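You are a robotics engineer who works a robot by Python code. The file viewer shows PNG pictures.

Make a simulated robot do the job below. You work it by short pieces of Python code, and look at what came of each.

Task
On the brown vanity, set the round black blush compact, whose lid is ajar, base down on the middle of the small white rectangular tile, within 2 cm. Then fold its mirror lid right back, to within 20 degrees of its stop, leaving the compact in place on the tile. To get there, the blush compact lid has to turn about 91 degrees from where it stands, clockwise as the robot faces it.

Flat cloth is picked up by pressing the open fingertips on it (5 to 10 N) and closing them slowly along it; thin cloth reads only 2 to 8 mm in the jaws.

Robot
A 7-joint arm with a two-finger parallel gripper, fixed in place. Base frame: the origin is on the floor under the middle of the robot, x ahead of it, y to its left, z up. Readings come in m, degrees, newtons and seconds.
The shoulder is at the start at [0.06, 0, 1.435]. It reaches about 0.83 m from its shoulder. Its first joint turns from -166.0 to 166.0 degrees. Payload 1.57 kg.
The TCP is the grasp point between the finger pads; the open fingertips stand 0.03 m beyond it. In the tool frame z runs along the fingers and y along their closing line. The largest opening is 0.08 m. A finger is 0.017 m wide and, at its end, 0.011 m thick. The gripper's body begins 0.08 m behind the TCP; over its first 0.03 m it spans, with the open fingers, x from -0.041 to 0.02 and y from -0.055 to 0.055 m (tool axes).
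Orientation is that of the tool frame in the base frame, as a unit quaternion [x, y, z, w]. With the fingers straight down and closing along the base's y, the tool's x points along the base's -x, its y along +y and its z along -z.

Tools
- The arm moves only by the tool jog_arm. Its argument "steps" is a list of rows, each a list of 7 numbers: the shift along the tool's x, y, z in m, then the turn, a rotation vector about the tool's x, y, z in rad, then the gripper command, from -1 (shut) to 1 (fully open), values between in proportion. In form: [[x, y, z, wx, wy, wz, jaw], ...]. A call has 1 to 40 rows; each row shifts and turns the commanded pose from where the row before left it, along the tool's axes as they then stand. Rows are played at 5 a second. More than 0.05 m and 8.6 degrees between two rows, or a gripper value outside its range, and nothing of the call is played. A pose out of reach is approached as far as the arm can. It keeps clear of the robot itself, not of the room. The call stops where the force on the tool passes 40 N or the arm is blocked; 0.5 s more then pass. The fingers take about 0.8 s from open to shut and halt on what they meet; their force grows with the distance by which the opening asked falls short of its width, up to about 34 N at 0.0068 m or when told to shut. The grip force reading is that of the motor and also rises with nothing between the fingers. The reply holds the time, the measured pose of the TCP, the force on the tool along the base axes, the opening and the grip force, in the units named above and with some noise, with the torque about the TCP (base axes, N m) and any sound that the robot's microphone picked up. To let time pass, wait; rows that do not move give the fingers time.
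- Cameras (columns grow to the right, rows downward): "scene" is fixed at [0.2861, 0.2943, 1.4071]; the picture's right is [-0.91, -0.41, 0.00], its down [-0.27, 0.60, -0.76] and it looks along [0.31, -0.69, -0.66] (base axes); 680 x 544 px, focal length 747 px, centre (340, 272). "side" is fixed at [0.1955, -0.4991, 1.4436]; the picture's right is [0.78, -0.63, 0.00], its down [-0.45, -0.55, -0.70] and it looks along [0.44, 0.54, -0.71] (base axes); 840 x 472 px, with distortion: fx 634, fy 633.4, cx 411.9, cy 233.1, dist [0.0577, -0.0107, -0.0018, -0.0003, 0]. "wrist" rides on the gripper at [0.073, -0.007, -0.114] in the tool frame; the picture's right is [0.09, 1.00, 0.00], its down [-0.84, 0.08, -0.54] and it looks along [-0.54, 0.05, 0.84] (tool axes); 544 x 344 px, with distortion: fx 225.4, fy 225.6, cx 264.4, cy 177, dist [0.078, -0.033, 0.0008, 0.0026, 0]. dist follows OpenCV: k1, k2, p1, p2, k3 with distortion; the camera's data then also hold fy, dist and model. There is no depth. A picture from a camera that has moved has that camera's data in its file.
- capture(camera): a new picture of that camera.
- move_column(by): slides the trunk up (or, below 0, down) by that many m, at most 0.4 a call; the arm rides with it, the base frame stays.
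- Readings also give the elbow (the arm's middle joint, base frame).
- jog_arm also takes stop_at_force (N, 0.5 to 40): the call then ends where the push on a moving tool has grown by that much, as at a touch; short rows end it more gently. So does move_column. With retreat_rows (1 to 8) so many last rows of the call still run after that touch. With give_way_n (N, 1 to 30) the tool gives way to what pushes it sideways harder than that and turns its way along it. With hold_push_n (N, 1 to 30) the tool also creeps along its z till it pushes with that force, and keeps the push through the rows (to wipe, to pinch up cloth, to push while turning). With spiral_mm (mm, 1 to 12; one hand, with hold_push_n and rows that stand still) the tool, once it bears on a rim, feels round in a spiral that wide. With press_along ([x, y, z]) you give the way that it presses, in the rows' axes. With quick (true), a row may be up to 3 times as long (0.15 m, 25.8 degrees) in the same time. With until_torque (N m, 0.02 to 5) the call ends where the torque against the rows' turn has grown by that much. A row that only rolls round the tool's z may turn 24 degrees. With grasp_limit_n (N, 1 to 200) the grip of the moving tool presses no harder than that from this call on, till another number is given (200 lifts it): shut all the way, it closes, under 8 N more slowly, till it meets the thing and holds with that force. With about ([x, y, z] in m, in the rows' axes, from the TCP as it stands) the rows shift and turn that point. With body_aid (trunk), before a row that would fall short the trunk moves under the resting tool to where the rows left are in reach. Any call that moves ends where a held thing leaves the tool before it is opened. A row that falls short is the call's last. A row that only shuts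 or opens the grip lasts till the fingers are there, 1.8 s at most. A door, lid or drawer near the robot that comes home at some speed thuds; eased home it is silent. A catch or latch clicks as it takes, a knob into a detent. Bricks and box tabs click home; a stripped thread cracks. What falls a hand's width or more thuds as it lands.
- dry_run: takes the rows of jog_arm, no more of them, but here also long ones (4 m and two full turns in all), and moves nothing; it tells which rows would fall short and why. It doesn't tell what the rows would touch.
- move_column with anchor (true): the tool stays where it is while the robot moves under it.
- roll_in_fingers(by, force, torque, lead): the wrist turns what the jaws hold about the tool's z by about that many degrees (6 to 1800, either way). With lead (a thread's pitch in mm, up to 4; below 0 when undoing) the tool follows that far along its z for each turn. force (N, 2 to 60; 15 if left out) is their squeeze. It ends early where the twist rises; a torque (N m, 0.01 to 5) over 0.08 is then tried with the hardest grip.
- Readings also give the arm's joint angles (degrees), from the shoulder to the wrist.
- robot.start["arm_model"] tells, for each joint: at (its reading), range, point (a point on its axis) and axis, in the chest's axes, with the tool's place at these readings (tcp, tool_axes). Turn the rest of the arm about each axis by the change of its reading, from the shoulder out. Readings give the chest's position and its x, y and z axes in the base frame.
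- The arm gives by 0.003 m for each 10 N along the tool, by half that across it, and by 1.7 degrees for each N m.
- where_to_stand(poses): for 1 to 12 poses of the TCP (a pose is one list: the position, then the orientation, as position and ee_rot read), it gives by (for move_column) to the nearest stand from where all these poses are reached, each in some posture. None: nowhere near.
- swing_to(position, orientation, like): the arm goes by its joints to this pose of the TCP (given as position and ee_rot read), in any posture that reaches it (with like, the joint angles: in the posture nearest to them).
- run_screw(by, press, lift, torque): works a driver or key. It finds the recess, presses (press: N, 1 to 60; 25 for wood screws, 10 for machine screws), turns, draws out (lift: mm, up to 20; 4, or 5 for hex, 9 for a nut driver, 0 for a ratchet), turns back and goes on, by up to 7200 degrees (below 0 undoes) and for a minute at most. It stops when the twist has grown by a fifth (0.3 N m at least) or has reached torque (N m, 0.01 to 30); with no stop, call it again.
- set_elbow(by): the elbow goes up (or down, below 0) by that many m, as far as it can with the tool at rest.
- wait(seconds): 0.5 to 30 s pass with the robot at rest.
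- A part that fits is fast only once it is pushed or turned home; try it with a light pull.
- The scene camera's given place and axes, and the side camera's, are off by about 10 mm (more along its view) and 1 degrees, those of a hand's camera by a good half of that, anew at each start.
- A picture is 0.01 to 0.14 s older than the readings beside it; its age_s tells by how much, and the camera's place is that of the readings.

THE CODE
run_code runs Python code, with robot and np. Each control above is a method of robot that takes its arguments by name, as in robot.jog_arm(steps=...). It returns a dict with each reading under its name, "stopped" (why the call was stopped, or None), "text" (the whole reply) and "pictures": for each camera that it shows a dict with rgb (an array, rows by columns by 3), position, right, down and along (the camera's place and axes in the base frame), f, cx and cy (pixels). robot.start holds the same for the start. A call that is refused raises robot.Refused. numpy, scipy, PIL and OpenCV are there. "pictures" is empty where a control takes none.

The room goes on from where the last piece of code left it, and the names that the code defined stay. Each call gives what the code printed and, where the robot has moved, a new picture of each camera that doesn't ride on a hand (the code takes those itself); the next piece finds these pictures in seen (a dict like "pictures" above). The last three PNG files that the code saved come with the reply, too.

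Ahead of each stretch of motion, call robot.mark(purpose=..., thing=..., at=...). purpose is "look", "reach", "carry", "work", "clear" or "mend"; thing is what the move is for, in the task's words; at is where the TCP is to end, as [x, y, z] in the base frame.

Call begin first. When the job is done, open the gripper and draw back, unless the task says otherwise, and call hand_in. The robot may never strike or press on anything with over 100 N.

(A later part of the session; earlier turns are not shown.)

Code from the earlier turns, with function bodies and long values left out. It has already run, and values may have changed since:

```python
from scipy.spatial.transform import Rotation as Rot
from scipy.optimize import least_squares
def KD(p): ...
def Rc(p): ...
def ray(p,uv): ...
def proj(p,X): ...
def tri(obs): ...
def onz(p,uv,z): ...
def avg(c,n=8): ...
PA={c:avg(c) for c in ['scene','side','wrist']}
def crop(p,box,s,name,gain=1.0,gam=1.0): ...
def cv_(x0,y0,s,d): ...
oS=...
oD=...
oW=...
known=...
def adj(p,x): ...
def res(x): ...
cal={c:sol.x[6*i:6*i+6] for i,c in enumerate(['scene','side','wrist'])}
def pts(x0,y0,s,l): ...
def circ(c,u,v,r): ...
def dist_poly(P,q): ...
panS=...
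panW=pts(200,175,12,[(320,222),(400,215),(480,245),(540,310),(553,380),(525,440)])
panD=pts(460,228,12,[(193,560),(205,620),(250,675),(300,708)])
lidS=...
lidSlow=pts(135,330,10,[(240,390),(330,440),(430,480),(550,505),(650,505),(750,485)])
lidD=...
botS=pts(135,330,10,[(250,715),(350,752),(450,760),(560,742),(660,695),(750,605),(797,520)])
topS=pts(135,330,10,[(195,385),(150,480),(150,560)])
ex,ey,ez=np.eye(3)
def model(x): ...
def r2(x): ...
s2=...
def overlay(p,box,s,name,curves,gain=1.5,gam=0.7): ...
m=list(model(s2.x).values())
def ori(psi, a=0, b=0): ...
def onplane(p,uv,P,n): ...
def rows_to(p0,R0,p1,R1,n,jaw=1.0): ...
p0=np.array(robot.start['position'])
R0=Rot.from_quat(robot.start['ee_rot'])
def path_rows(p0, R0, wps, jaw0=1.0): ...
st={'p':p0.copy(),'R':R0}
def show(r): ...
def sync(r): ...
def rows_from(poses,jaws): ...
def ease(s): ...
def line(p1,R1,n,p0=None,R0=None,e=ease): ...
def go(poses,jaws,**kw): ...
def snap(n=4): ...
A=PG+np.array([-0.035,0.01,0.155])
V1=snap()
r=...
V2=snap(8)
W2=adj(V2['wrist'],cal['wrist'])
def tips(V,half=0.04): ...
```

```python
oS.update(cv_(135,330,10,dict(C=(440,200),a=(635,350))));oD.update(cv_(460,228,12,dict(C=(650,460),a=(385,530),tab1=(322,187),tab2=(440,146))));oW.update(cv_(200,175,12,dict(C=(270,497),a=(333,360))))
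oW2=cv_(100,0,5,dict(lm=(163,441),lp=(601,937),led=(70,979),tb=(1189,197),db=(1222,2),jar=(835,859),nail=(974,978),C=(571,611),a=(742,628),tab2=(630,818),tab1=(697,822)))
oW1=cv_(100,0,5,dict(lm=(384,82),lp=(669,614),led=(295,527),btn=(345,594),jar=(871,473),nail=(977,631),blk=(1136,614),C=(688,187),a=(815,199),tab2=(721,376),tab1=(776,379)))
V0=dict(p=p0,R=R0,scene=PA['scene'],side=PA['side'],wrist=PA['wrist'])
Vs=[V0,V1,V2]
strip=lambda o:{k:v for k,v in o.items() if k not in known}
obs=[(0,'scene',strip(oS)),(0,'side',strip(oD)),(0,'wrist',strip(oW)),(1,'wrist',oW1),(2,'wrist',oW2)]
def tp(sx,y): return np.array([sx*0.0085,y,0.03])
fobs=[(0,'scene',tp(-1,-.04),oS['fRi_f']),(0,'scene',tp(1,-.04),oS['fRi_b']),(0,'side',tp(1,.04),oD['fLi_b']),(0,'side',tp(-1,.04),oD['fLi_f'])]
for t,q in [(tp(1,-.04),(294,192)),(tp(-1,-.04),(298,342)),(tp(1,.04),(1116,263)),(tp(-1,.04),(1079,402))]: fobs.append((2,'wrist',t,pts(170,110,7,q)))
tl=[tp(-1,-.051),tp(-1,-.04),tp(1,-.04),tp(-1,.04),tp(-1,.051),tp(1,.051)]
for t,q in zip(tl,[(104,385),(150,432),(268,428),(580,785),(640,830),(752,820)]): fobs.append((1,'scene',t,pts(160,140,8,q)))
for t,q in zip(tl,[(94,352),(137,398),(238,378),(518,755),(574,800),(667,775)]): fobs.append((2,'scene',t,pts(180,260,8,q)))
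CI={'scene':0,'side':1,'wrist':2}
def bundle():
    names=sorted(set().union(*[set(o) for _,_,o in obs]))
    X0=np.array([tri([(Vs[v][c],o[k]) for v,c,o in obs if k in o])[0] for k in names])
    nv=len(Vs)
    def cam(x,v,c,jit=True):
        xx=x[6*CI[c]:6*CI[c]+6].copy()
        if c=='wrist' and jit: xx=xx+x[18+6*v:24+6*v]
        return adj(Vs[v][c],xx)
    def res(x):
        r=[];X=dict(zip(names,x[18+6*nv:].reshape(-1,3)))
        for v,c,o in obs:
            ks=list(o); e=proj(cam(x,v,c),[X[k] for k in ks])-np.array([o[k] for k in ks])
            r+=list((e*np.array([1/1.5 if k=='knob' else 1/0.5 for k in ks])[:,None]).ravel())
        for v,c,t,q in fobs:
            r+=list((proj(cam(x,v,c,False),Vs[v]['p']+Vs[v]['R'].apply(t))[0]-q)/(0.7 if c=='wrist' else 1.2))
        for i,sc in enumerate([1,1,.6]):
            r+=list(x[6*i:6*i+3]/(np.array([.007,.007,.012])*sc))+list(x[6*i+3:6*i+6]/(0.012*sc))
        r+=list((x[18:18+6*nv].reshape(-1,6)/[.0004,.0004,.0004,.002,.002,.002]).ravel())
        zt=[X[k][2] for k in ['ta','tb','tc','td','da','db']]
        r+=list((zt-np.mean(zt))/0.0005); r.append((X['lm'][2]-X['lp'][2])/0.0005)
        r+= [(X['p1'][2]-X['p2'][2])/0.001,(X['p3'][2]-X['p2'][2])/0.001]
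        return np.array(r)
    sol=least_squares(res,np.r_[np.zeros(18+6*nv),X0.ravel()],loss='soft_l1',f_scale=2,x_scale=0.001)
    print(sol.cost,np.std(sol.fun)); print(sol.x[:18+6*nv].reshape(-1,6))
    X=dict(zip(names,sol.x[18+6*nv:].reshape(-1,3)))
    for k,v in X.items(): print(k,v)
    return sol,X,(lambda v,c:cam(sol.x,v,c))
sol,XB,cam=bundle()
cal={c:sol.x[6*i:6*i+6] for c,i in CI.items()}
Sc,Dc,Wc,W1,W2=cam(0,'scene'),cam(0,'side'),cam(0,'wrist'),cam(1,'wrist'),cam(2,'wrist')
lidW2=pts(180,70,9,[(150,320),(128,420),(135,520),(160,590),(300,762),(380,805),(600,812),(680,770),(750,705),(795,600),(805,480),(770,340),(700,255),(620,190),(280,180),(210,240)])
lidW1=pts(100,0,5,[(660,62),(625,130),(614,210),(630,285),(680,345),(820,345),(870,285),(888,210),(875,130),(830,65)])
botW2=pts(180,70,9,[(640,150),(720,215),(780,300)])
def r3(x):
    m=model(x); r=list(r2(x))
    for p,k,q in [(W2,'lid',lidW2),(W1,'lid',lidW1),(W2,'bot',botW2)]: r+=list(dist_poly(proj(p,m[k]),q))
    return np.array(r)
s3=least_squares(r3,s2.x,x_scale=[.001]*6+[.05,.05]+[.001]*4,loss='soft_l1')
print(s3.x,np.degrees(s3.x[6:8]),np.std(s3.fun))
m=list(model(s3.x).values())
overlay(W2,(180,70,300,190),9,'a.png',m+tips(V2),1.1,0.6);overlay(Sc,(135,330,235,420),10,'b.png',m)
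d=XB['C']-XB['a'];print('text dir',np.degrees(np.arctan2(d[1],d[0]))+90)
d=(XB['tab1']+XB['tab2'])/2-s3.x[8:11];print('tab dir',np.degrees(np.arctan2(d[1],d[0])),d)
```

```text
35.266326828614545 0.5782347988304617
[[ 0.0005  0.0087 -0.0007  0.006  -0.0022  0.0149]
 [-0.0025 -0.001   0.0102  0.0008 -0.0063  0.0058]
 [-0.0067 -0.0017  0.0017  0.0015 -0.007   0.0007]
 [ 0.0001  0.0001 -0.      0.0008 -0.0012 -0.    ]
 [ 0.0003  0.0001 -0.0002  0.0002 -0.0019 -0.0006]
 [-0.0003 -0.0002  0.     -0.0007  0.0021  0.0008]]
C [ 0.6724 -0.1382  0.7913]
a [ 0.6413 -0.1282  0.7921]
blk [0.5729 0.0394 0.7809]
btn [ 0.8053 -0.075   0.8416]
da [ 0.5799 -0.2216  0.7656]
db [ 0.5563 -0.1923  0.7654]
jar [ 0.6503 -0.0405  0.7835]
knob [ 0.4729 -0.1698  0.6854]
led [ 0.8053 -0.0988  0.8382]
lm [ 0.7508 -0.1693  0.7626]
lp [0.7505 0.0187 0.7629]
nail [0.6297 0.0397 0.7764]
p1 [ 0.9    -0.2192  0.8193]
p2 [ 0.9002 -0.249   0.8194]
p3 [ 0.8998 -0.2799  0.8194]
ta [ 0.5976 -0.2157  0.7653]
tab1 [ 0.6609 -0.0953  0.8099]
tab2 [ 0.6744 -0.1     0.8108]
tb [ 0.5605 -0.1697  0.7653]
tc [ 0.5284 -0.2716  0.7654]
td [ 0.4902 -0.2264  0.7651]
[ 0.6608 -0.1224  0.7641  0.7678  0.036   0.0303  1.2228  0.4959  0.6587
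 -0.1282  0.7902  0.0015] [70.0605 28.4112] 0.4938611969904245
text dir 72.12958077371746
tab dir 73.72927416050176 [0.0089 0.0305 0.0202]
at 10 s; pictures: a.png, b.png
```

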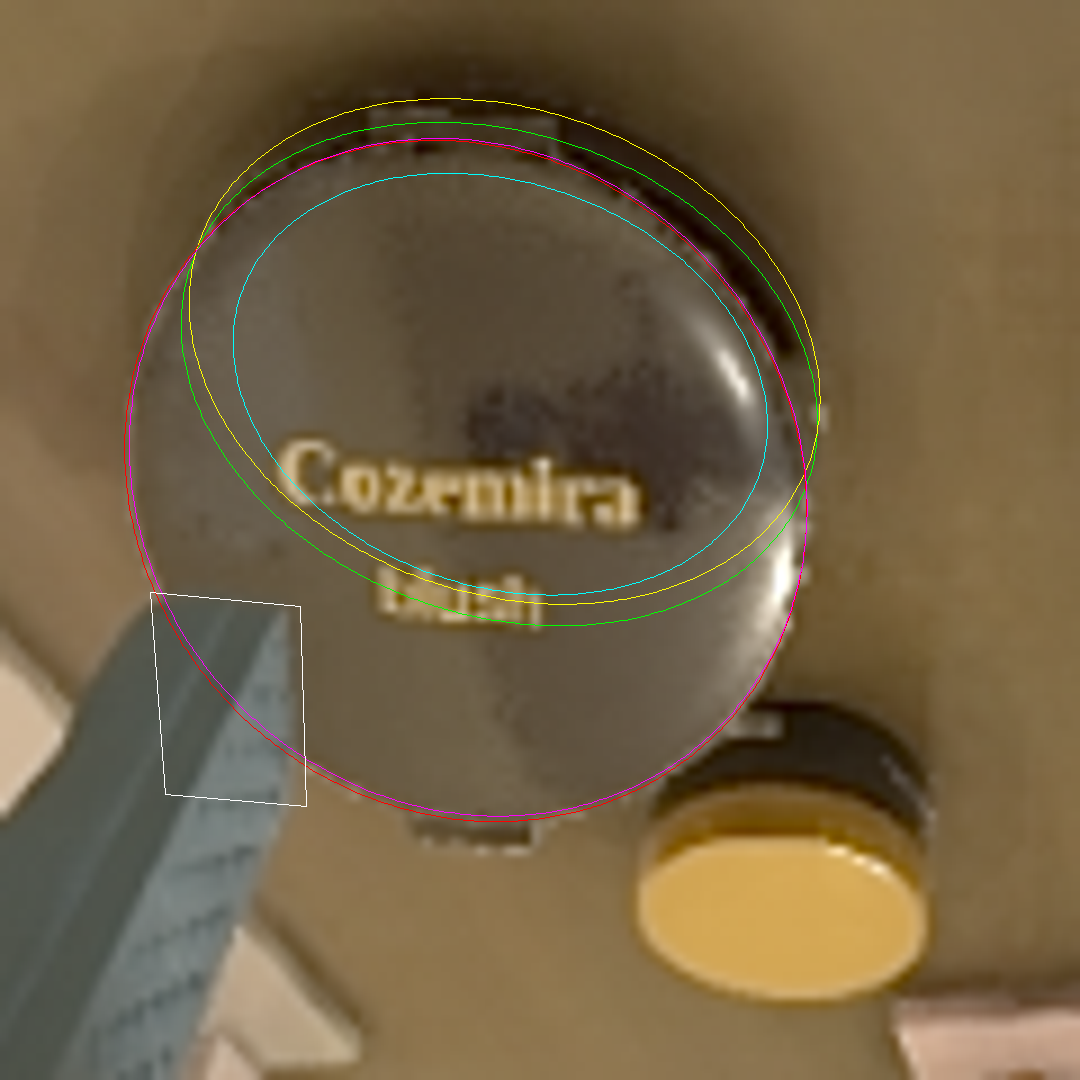

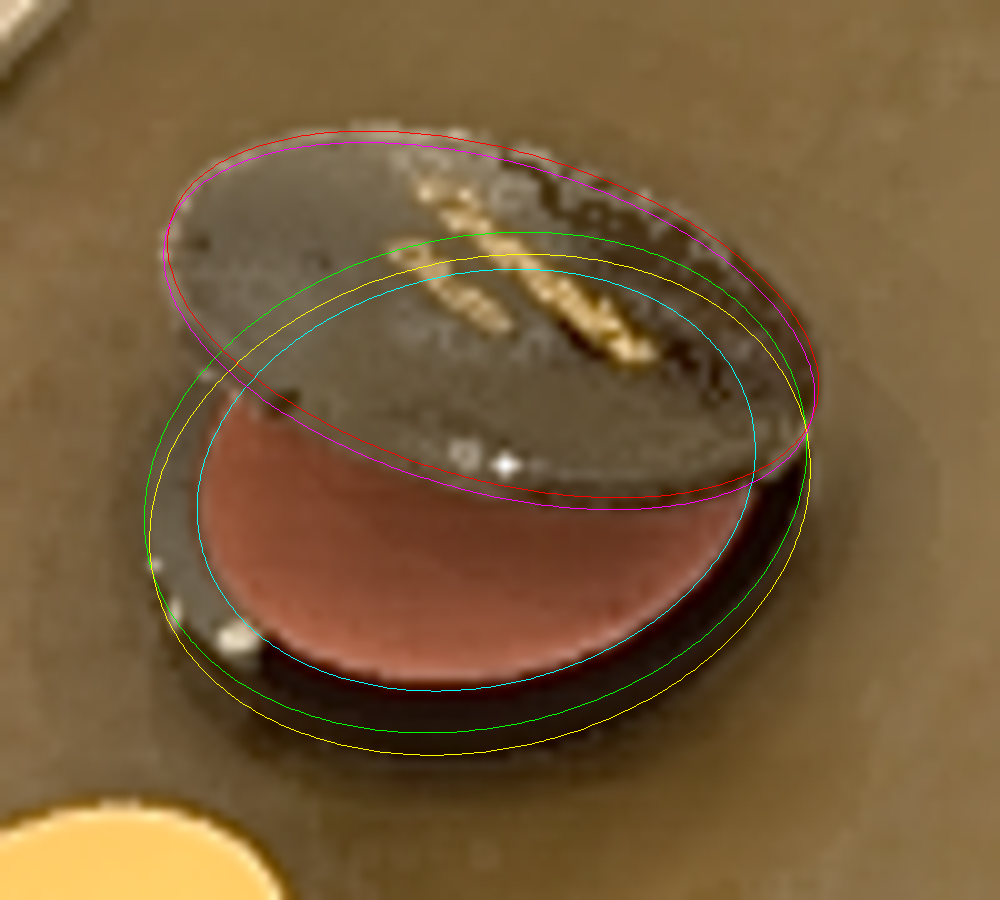

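```python
def fdir(ps): return np.array([np.cos(np.radians(ps)),np.sin(np.radians(ps)),0])
C0=np.array([0.6608,-0.1224,0.760])
Rg=ori(68,23,2); zg=Rg.apply(ez)
def lowest(p,R,half=.04): return min((p+R.apply([sx*.0085,y,.03]))[2] for sx in(1,-1) for y in (half,half+.011,-half,-half-.011))
tip=C0+fdir(68)*0.004; G=tip-zg*0.03; G[2]+=0.7605-lowest(G,Rg)
sh=np.array(st['r']['chest position'])+[0.06,0,0]
print(G,'reach',np.linalg.norm(G-zg*.225-sh),[ (G+Rg.apply([.0085,y,.03]))[2] for y in (.036,-.036)])
def bez(P,R0,R1,n,e=ease):
    P=[np.array(p,float) for p in P]; out=[]; rv=(R0.inv()*R1).as_rotvec()
    for i in range(1,n+1):
        s=e(i/n); Q=P
        while len(Q)>1: Q=[a+(b-a)*s for a,b in zip(Q[:-1],Q[1:])]
        out.append((Q[0],R0*Rot.from_rotvec(rv*s)))
    return out
H=G-zg*0.043
poses=bez([st['p'],G-zg*0.085,H],st['R'],Rg,7)
d=robot.dry_run(steps=rows_from(poses+[(G-[0,0,.003],Rg)],1.0));print(d['text'])
if 'every row' in d['text']:
    robot.mark(purpose='reach',thing='blush compact',at=[float(v) for v in G])
    go(poses,1.0)
    V3=snap(8)
    W3=adj(V3['wrist'],cal['wrist'])
    overlay(W3,(180,60,360,220),6,'a.png',m+tips(V3),1.1,0.6)
    overlay(adj(V3['scene'],cal['scene']),(130,290,260,420),8,'b.png',m+tips(V3),1.4,0.7)
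```

```text
[ 0.657  -0.1292  0.7932] reach 0.5951497992536269 [np.float64(0.7610234924505375), np.float64(0.7635362562131175)]
every row is in reach
{'stopped': None, 'time_s': 11.9, 'position': [0.6493, -0.1435, 0.8317], 'ee_rot': [-0.552, 0.808, 0.1, 0.178], 'wrist_force': [-0.9, -0.7, -0.8], 'wrist_torque': [-0.02, 0.0, 0.0], 'opening': 0.08, 'grip_force': 0.0, 'joint angles': [25.7, 75.0, -13.2, 31.0, 37.0, -101.0, -81.9], 'elbow': [0.3318, -0.1223, 0.9893], 'chest position': [0.0008, -0.0003, 1.036]}
err [-0.0001  0.0008 -0.0011] [-0.1017 -0.4992 -0.2424]
at 12 s; pictures: scene, side, a.png, b.png
```

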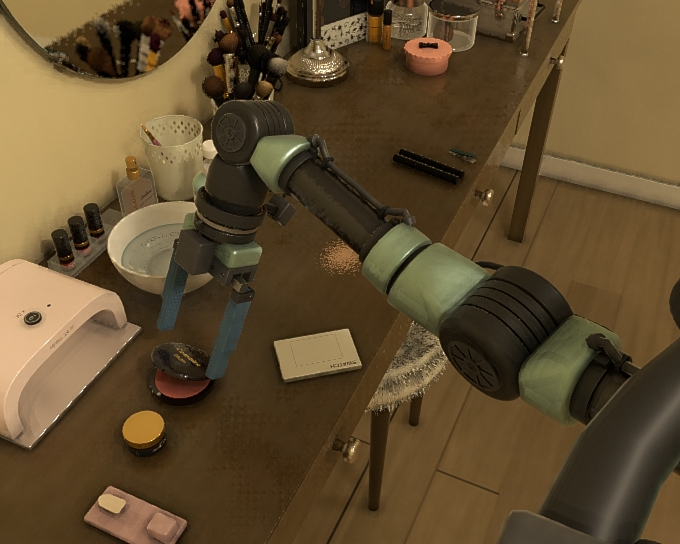

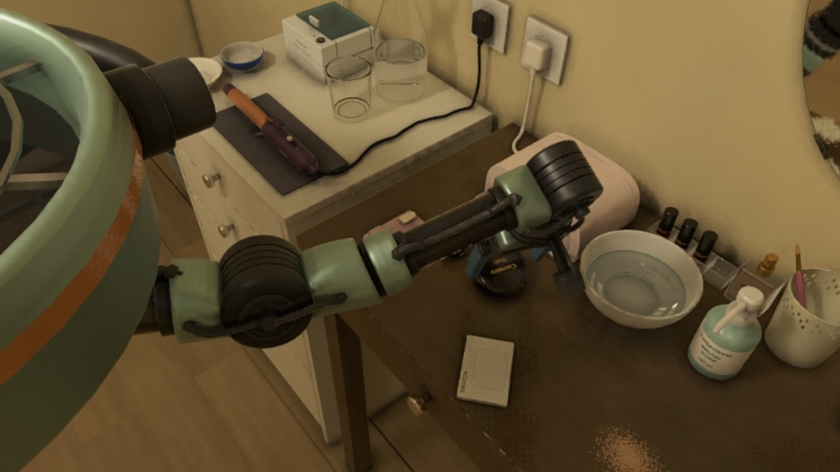

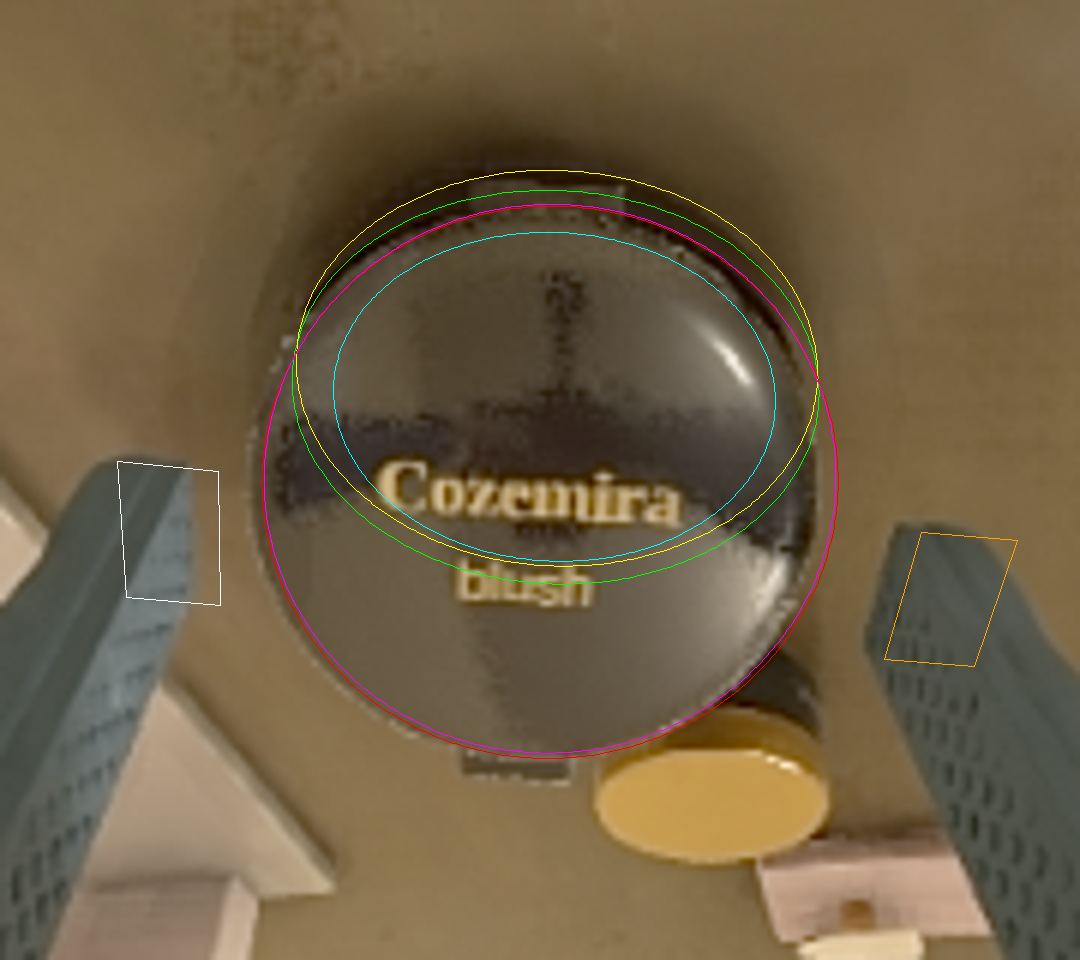

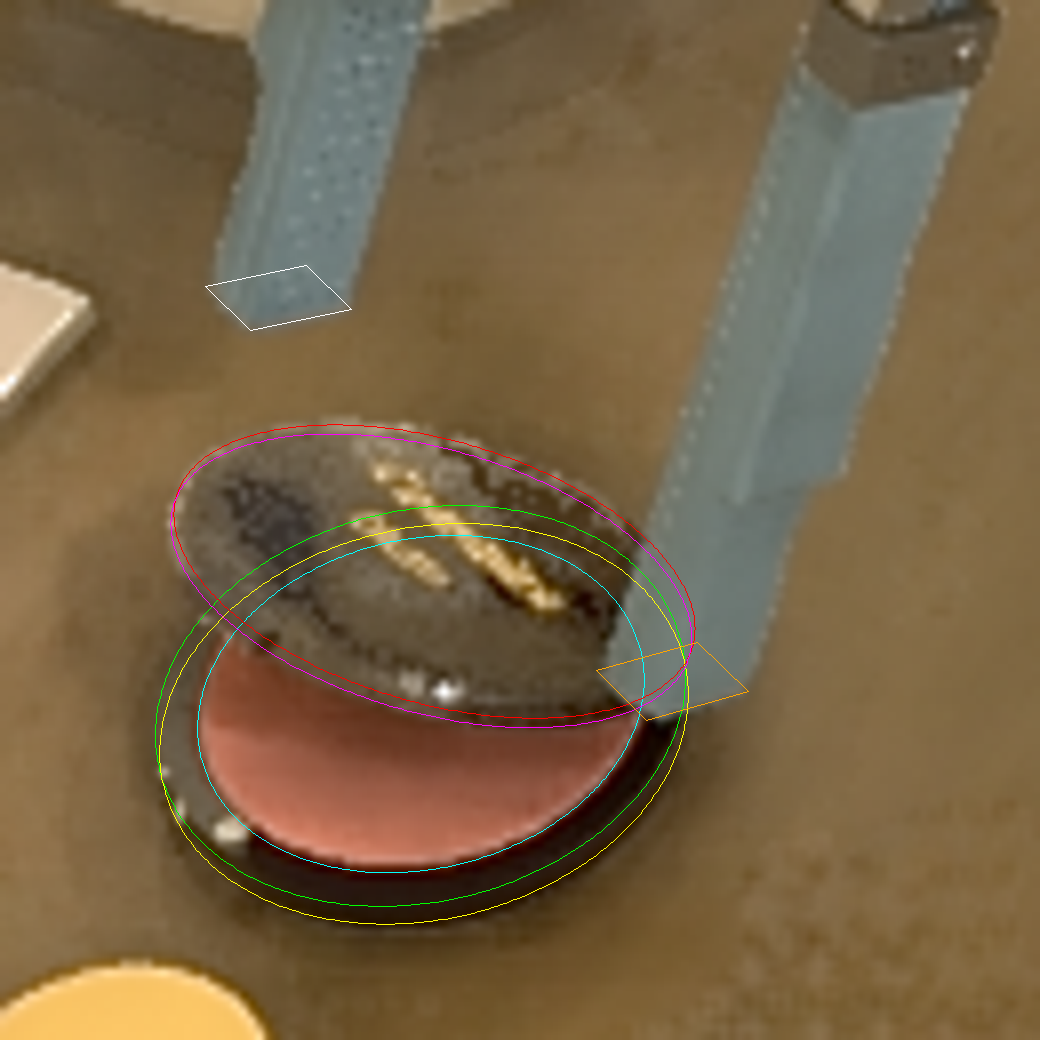

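```python
for i in range(6):
    r=robot.capture(camera='wrist'); p=r['pictures']['wrist']
    print({k:r[k] for k in r if k in('position','ee_rot','time_s')},p['position'],p['right'],p['along'])
for V in [V0,V1,V2,V3]:
    p=V['wrist']; print(V['R'].inv().apply(p['position']-V['p']),V['R'].inv().apply(Rc(p)).ravel())
```

```text
{} [ 0.6131 -0.2488  0.9076] [-0.9548  0.2886 -0.0717] [ 0.2781  0.7815 -0.5584]
{} [ 0.6131 -0.2488  0.9076] [-0.9548  0.2886 -0.0717] [ 0.2781  0.7815 -0.5584]
{} [ 0.6131 -0.2488  0.9076] [-0.9548  0.2886 -0.0717] [ 0.2781  0.7815 -0.5584]
{} [ 0.6131 -0.2488  0.9076] [-0.9548  0.2886 -0.0717] [ 0.2781  0.7815 -0.5584]
{} [ 0.6131 -0.2488  0.9076] [-0.9548  0.2886 -0.0717] [ 0.2781  0.7815 -0.5584]
{} [ 0.6131 -0.2488  0.9076] [-0.9548  0.2886 -0.0717] [ 0.2781  0.7815 -0.5584]
[ 0.0715 -0.0065 -0.1152] [ 0.0947  0.9955  0.0007 -0.8369  0.08   -0.5415 -0.5391  0.0507  0.8407]
[ 0.072  -0.0056 -0.114 ] [ 0.0901  0.9959  0.0029 -0.8367  0.0773 -0.5422 -0.5402  0.0464  0.8402]
[ 0.0716 -0.005  -0.115 ] [ 0.0917  0.9958  0.0001 -0.8373  0.0772 -0.5413 -0.539   0.0495  0.8409]
[ 0.0718 -0.008  -0.1137] [ 0.0932  0.9956 -0.0002 -0.8376  0.0783 -0.5406 -0.5383  0.0506  0.8413]
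at 12 s; pictures: none, as the robot has not moved
```

```python
# wrist camera in the tool frame, tied to the fingertips
base=dict(V2['wrist']); base['position']=np.array([0.0717,-0.0063,-0.1145]); 
Rm=np.mean([V['R'].inv().apply(Rc(V['wrist'])) for V in [V0,V1,V2,V3]],0); base['right'],base['down'],base['along']=Rm
fw=[(t,q) for v,c,t,q in fobs if c=='wrist']
def rr(x):
    q=adj(base,x); return np.r_[np.concatenate([proj(q,t)[0]-u for t,u in fw])/0.4,(x-cal['wrist'])/[.001,.001,.001,.002,.002,.002]]
sw=least_squares(rr,cal['wrist'],x_scale=.001); WT=adj(base,sw.x); print(sw.x,sw.fun)
def wcam(V):
    q=dict(WT); q['rgb']=V['wrist']['rgb']; q['position']=V['p']+V['R'].apply(WT['position']); q['right'],q['down'],q['along']=V['R'].apply(Rc(WT)); return q
W3=wcam(V3)
lidW3=pts(180,60,6,[(300,325),(262,400),(248,480),(262,580),(320,680),(400,732),(640,735),(720,692),(790,612),(822,510),(815,420),(770,315),(690,245)])
def r4(d):
    x=s3.x.copy(); x[8:11]+=d; return np.r_[dist_poly(proj(W3,model(x)['lid']),lidW3)/.4,d/0.002]
s4=least_squares(r4,np.zeros(3),x_scale=.001); print('shift',s4.x,s4.fun)
Lc=s3.x[8:11]+s4.x; Bc=np.r_[s3.x[:2],0.766]+s4.x
print('lid in tool',V3['R'].inv().apply(Lc-V3['p']),'base in tool',V3['R'].inv().apply(Bc-V3['p']))
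overlay(W3,(180,60,360,220),6,'a.png',[c+s4.x for c in m]+tips(V3),1.1,0.6)
print('planned', V3['R'].inv().apply(G-V3['p']))
```

```text
[-0.0055 -0.0015  0.0023  0.002  -0.0076 -0.0001] [ 0.338  -1.4212  0.7961  1.0078  0.4931 -1.4387 -1.363   2.1165  1.1784
  0.237   0.549   0.2441 -0.2944 -0.4232]
shift [-0.0008  0.0004  0.0014] [-1.1861 -1.4382 -1.1425  0.6609  3.3135  1.4795 -2.1966 -1.0329 -0.0963
 -0.1732 -0.6035  1.5569  1.2551 -0.4236  0.2097  0.7171]
lid in tool [-0.0003 -0.0008  0.0439] base in tool [0.0037 0.0003 0.0685]
planned [ 0.0006 -0.0005  0.0418]
at 12 s; pictures: a.png
```

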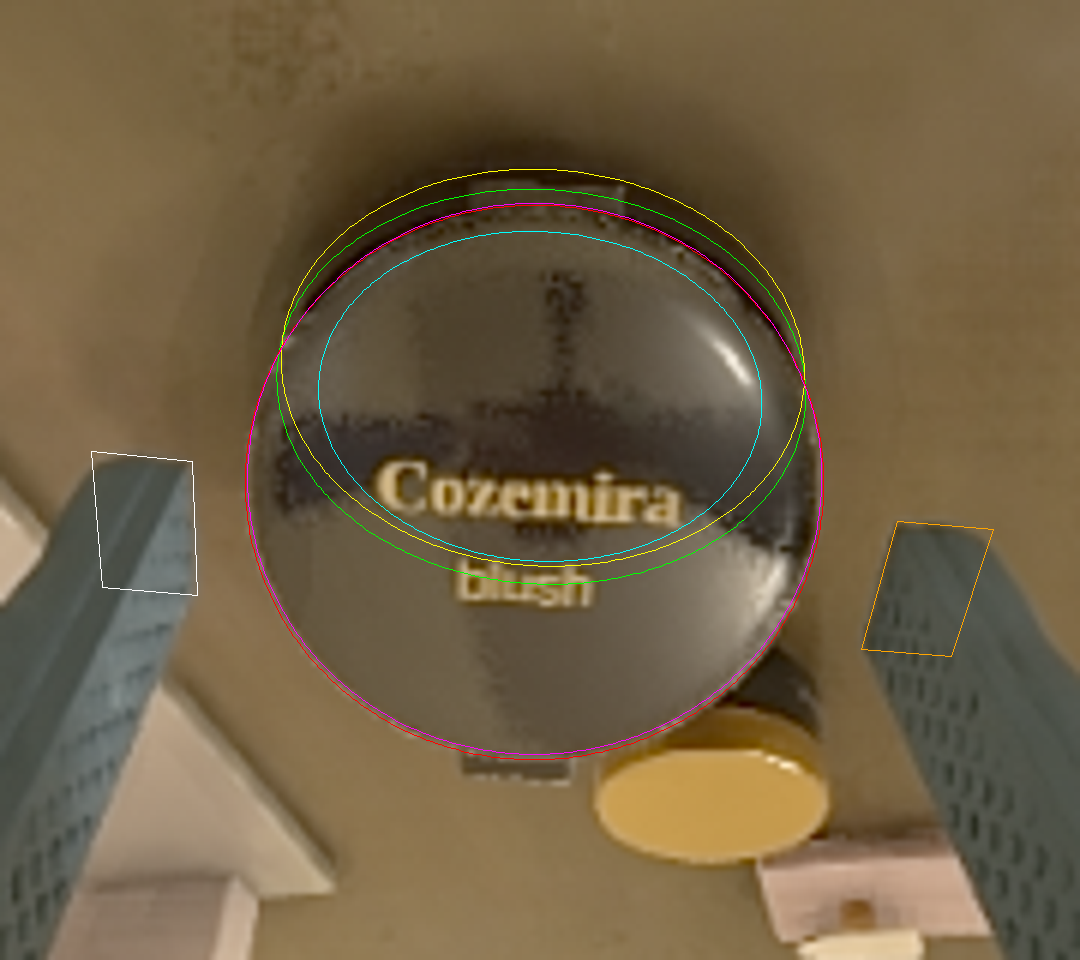

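```python
rows=[[0.0001,-0.0001,d,0,0,0,1.0] for d in [0.006,0.008,0.008,0.007,0.006,0.004,0.003,0.002,0.001]]+[[0,0,-0.0012,0,0,0,1.0]]
r=robot.jog_arm(steps=rows,stop_at_force=3.0,retreat_rows=1); sync(r); show(r)
print('lowest',lowest(st['p'],st['R']),st['p']-G)
V4=snap(8)
overlay(wcam(V4),(180,90,360,250),6,'a.png',[c+s4.x for c in m]+tips(V4),1.1,0.6)
overlay(adj(V4['scene'],cal['scene']),(130,300,260,430),8,'b.png',tips(V4),1.4,0.7)
```

```text
{'stopped': "stopped in row 10: the force on the tool changed by as much as was asked; the commanded pose now lies on the row's line, as far along as the tool got", 'time_s': 14.8, 'position': [0.6593, -0.1303, 0.7914], 'ee_rot': [-0.553, 0.808, 0.101, 0.177], 'wrist_force': [0.3, -0.4, 0.2], 'wrist_torque': [0.0, -0.02, 0.02], 'opening': 0.08, 'grip_force': 0.1, 'joint angles': [23.5, 73.8, -13.4, 25.9, 36.4, -95.0, -83.5], 'elbow': [0.3359, -0.1117, 0.9789], 'chest position': [0.0008, -0.0003, 1.036]}
lowest 0.758851698305244 [ 0.0023 -0.0011 -0.0018]
at 15 s; pictures: scene, side, a.png, b.png
```

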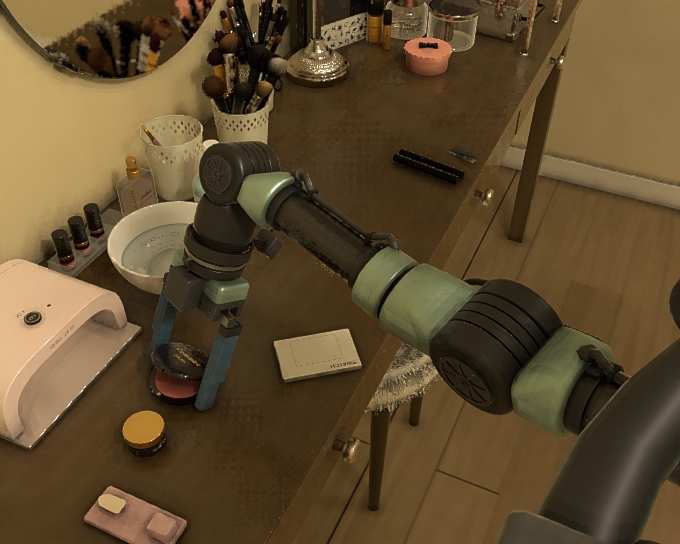

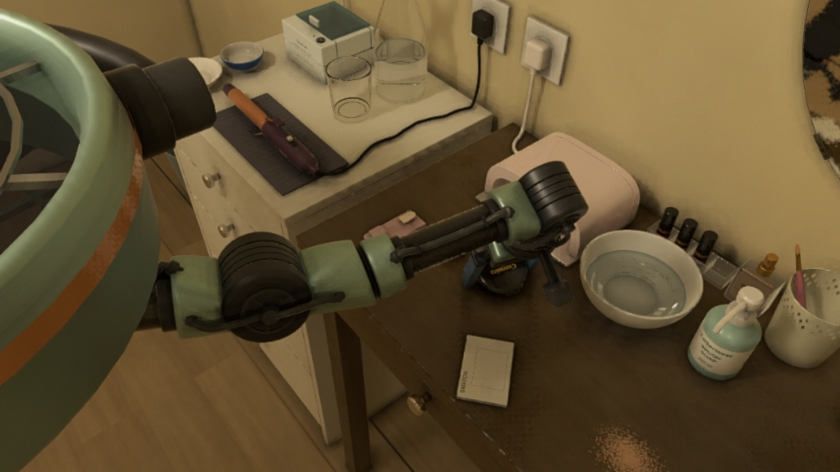

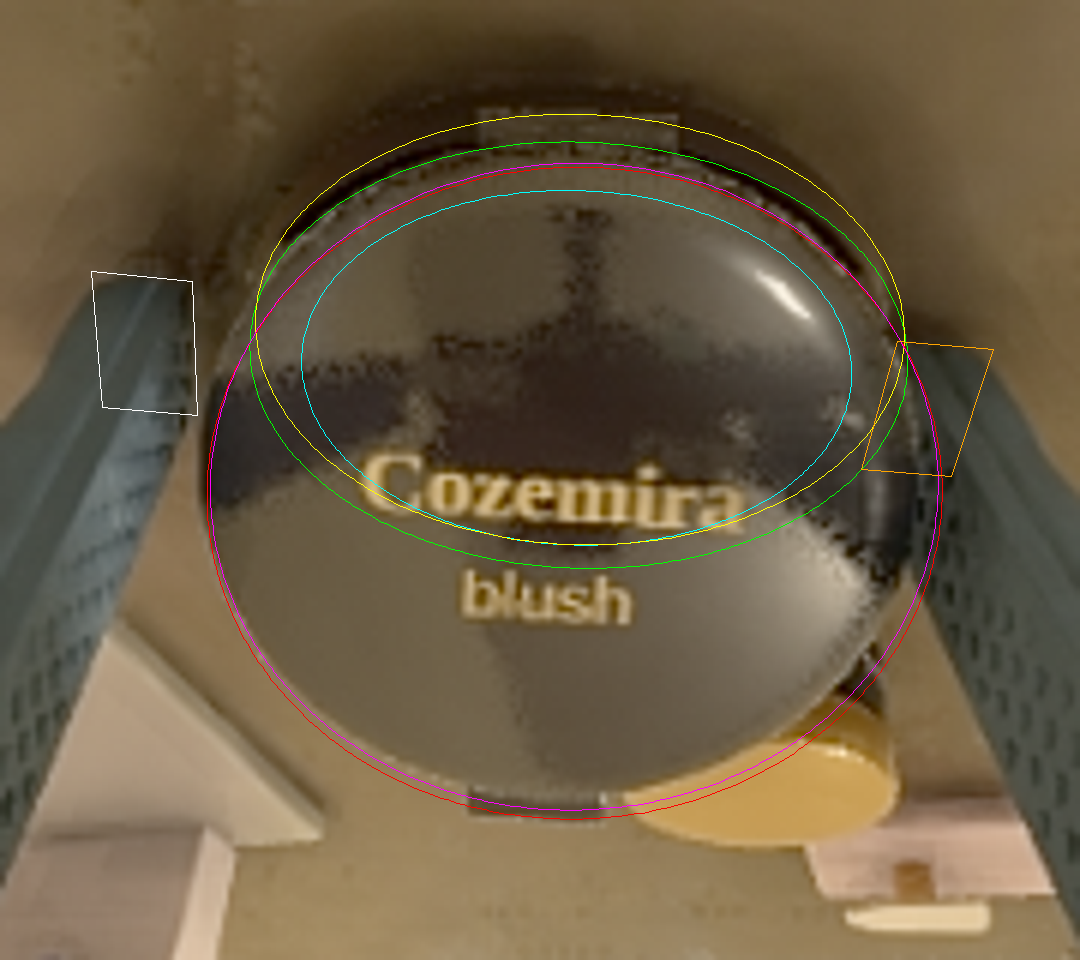

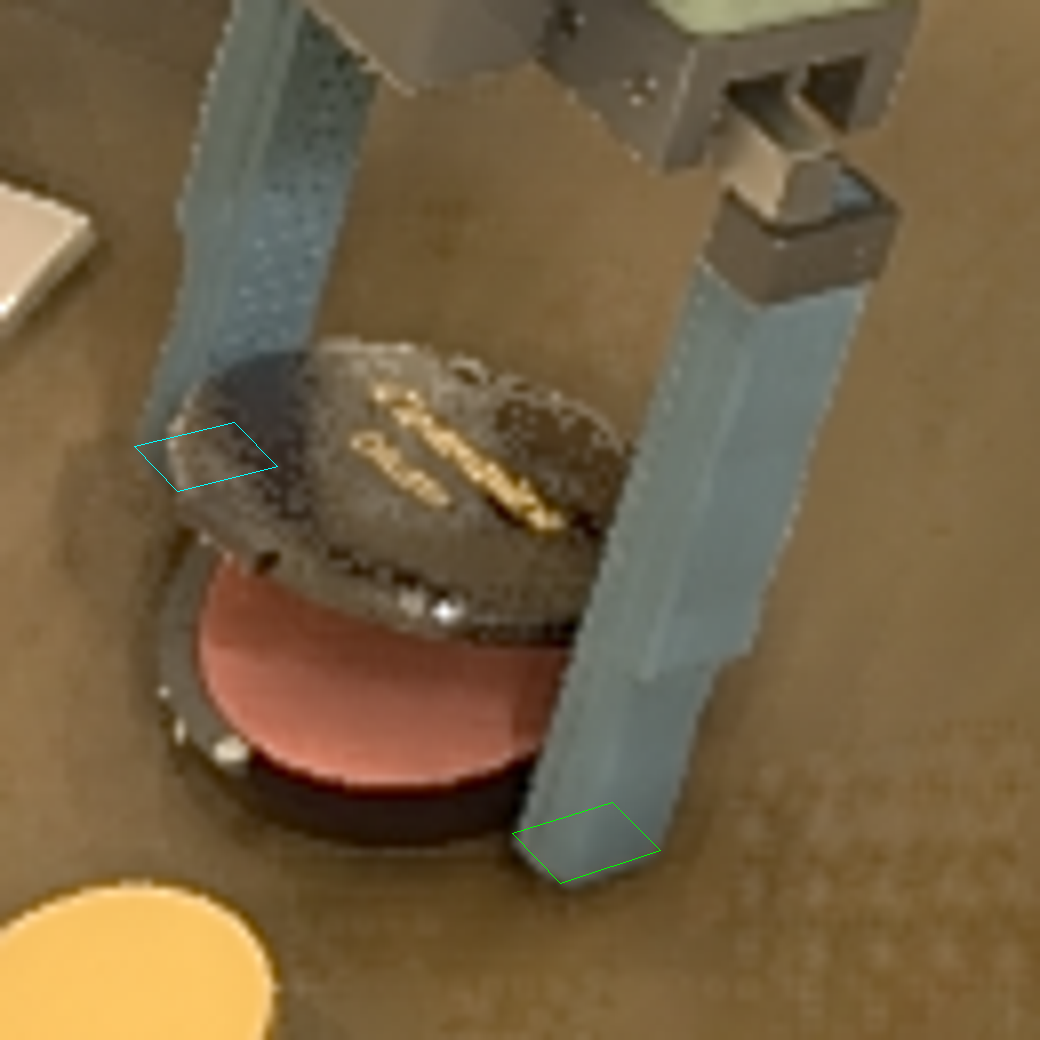

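```python
r=robot.jog_arm(steps=[[0,0,0,0,0,0,-1.0]],grasp_limit_n=12); sync(r); show(r)
V5=snap(8)
overlay(wcam(V5),(180,90,360,250),6,'a.png',[],1.1,0.6)
overlay(adj(V5['scene'],cal['scene']),(130,300,260,430),8,'b.png',[],1.4,0.7)
```

```text
{'stopped': None, 'time_s': 16.0, 'position': [0.6581, -0.1298, 0.792], 'ee_rot': [-0.549, 0.811, 0.101, 0.176], 'wrist_force': [0.4, -0.8, -0.6], 'wrist_torque': [0.01, -0.03, -0.01], 'opening': 0.0711, 'grip_force': 10.0, 'joint angles': [23.6, 74.1, -13.4, 25.4, 36.3, -94.8, -83.2], 'elbow': [0.3351, -0.1126, 0.9801], 'chest position': [0.0008, -0.0003, 1.036]}
at 16 s; pictures: scene, side, a.png, b.png
```

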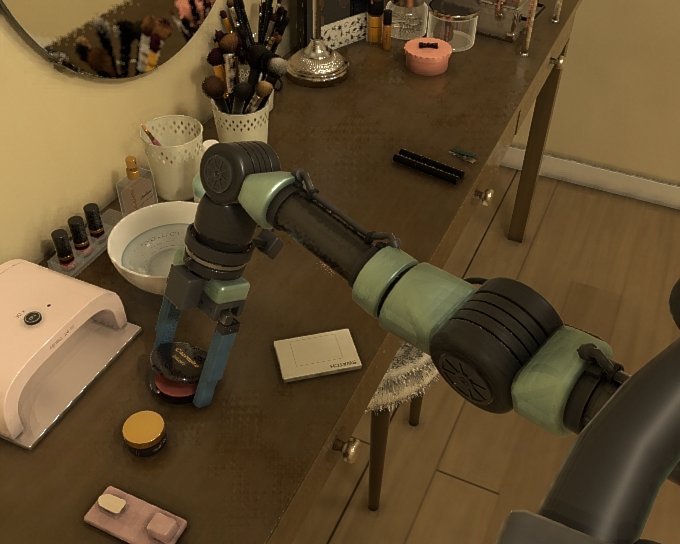

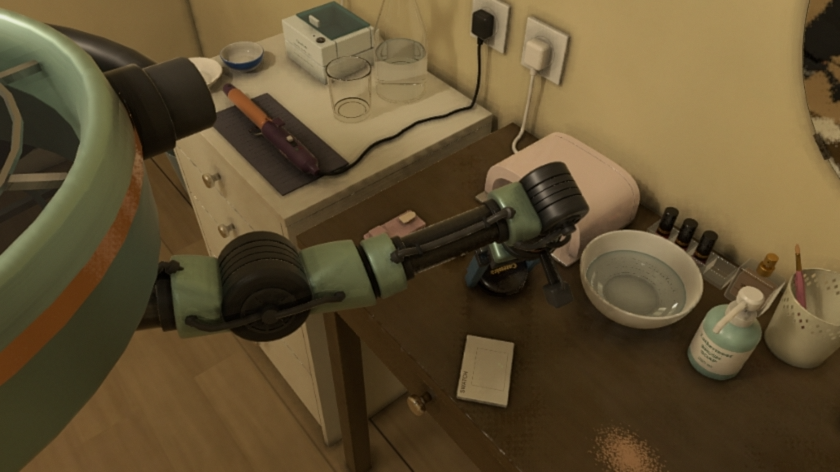

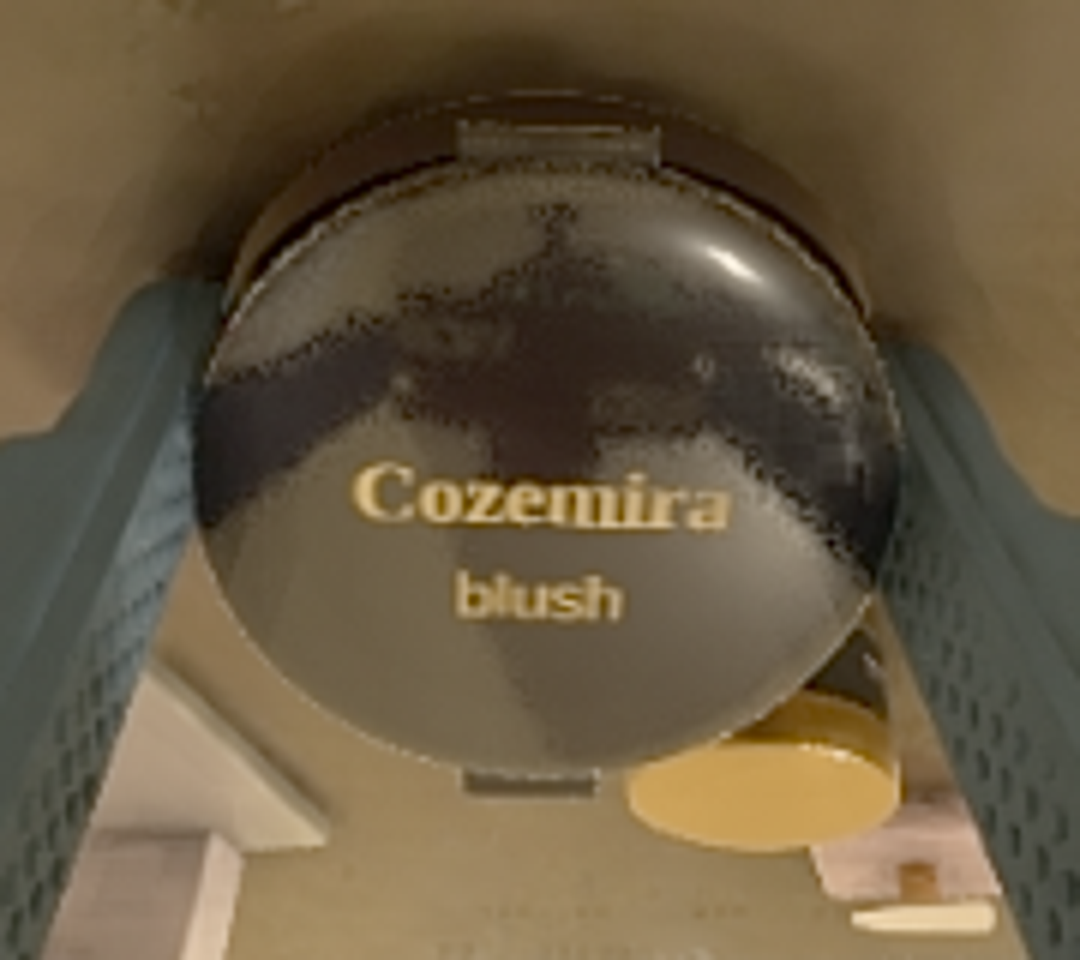

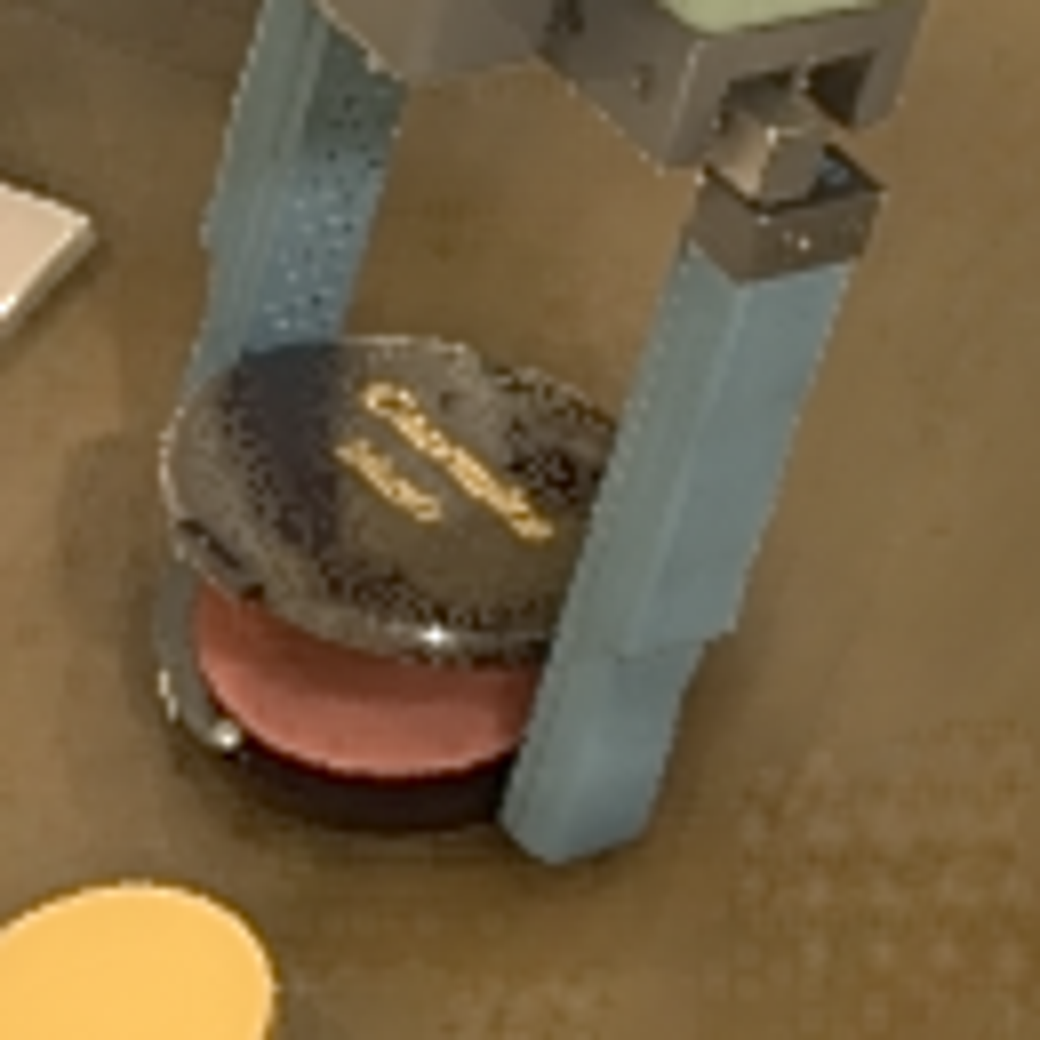

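```python
RR=0.036
def cmodel(x,geo=None):
    # x: base bottom centre(3), yaw, pitch(front up), roll, lid angle
    hf,hz,ln,zp,zb=geo if geo is not None else GEO
    c=np.array(x[:3]); R=Rot.from_euler('z',x[3])*Rot.from_euler('y',-x[4])*Rot.from_euler('x',x[5])
    f,h,w=R.apply(ex),R.apply(ey),R.apply(ez); th=x[6]
    u=f*np.cos(th)+w*np.sin(th); n=-f*np.sin(th)+w*np.cos(th)
    Hh=c-f*hf+w*hz; L=Hh+u*hf+n*ln
    return dict(pan=circ(c+w*zp,f,h,0.0303),top=circ(c+w*zp,f,h,RR),bot=circ(c+w*zb,f,h,RR),lid=circ(L+n*.00075,h,u,RR),low=circ(L-n*.00075,h,u,RR),
                hinge=np.array([Hh-h*.012,Hh+h*.012]),tab=np.array([L+u*(RR+.0025)-h*.0072,L+u*(RR+.0025)+h*.0072]),txt=np.array([L+n*.0045-u*.002-h*.0163,L+n*.0045-u*.002+h*.0163]))
GEO=(0.037,0.012,0.002,0.0088,0.005)
x0=np.array([0.6608,-0.1224,0.759,np.radians(72),0,0,np.radians(28.4)])
mm=cmodel(x0); print(mm['tab'],XB['tab2'],XB['tab1'],mm['txt'],XB['C'],XB['a'])
def fitc(items,x0,pri,pp=[]):
    def r(x):
        mm=cmodel(x); o=[]
        for p,k,q in items: o+=list(dist_poly(proj(p,mm[k]),q)/0.5)
        for p,k,q in pp: o+=list((proj(p,mm[k])-q).ravel()/1.0)
        return np.r_[o,(x-x0)/pri]
    s=least_squares(r,x0,x_scale=[.001]*3+[.02]*4,loss='soft_l1')
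    print('pos',s.x[:3],'yaw,pitch,roll,lid',np.degrees(s.x[3:]),'rms',np.std(s.fun)); return s.x
xa=fitc([(Sc,'pan',panS),(Wc,'pan',panW),(Dc,'pan',panD),(Sc,'lid',lidS),(Sc,'low',lidSlow),(Dc,'lid',lidD),(Sc,'bot',botS),(Sc,'top',topS),(W2,'lid',lidW2),(W3,'lid',lidW3)],x0,np.array([.01,.01,.01,.2,.2,.2,.3]),
  [(W3,'txt',pts(180,60,6,[(400,488),(660,508)])),(W3,'tab',pts(180,60,6,[(462,775),(570,781)]))])
W5=wcam(V5);S5=adj(V5['scene'],cal['scene'])
xb=fitc([(W5,'lid',pts(180,90,6,[(300,232),(230,330),(193,450),(205,550),(270,665),(370,745),(460,772),(700,740),(800,675),(880,570),(903,450),(870,325),(780,220)])),
  (S5,'pan',pts(130,300,8,[(205,590),(195,640),(225,710),(290,755),(380,777),(470,768)])),
  (S5,'lid',pts(130,300,8,[(160,460),(180,400),(240,355),(330,336),(420,340),(520,370),(600,405)])),
  (S5,'low',pts(130,300,8,[(290,620),(380,655),(470,670),(540,665)])),
  (S5,'bot',pts(130,300,8,[(240,785),(320,820),(400,828),(480,820)])),(S5,'top',pts(130,300,8,[(170,570),(156,630)]))],xa,np.array([.01,.01,.01,.2,.2,.2,.3]),
  [(W5,'txt',pts(180,90,6,[(383,492),(708,512)])),(W5,'tab',pts(180,90,6,[(463,793),(598,797)]))])
overlay(W5,(180,90,360,250),6,'a.png',list(cmodel(xb).values()),1.1,0.6)
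overlay(S5,(130,300,260,430),8,'b.png',list(cmodel(xb).values()),1.4,0.7)
```

```text
[[ 0.6764 -0.0976  0.8087]
 [ 0.6627 -0.0931  0.8087]] [ 0.6744 -0.1     0.8108] [ 0.6609 -0.0953  0.8099] [[ 0.6734 -0.1363  0.7934]
 [ 0.6424 -0.1262  0.7934]] [ 0.6724 -0.1382  0.7913] [ 0.6413 -0.1282  0.7921]
pos [ 0.6608 -0.1224  0.7592] yaw,pitch,roll,lid [71.6766  1.0634 -1.2538 27.7963] rms 1.012458195998948
pos [ 0.6625 -0.124   0.7605] yaw,pitch,roll,lid [70.6945  1.4996 -3.4324 22.3624] rms 1.1688112275628517
at 16 s; pictures: a.png, b.png
```

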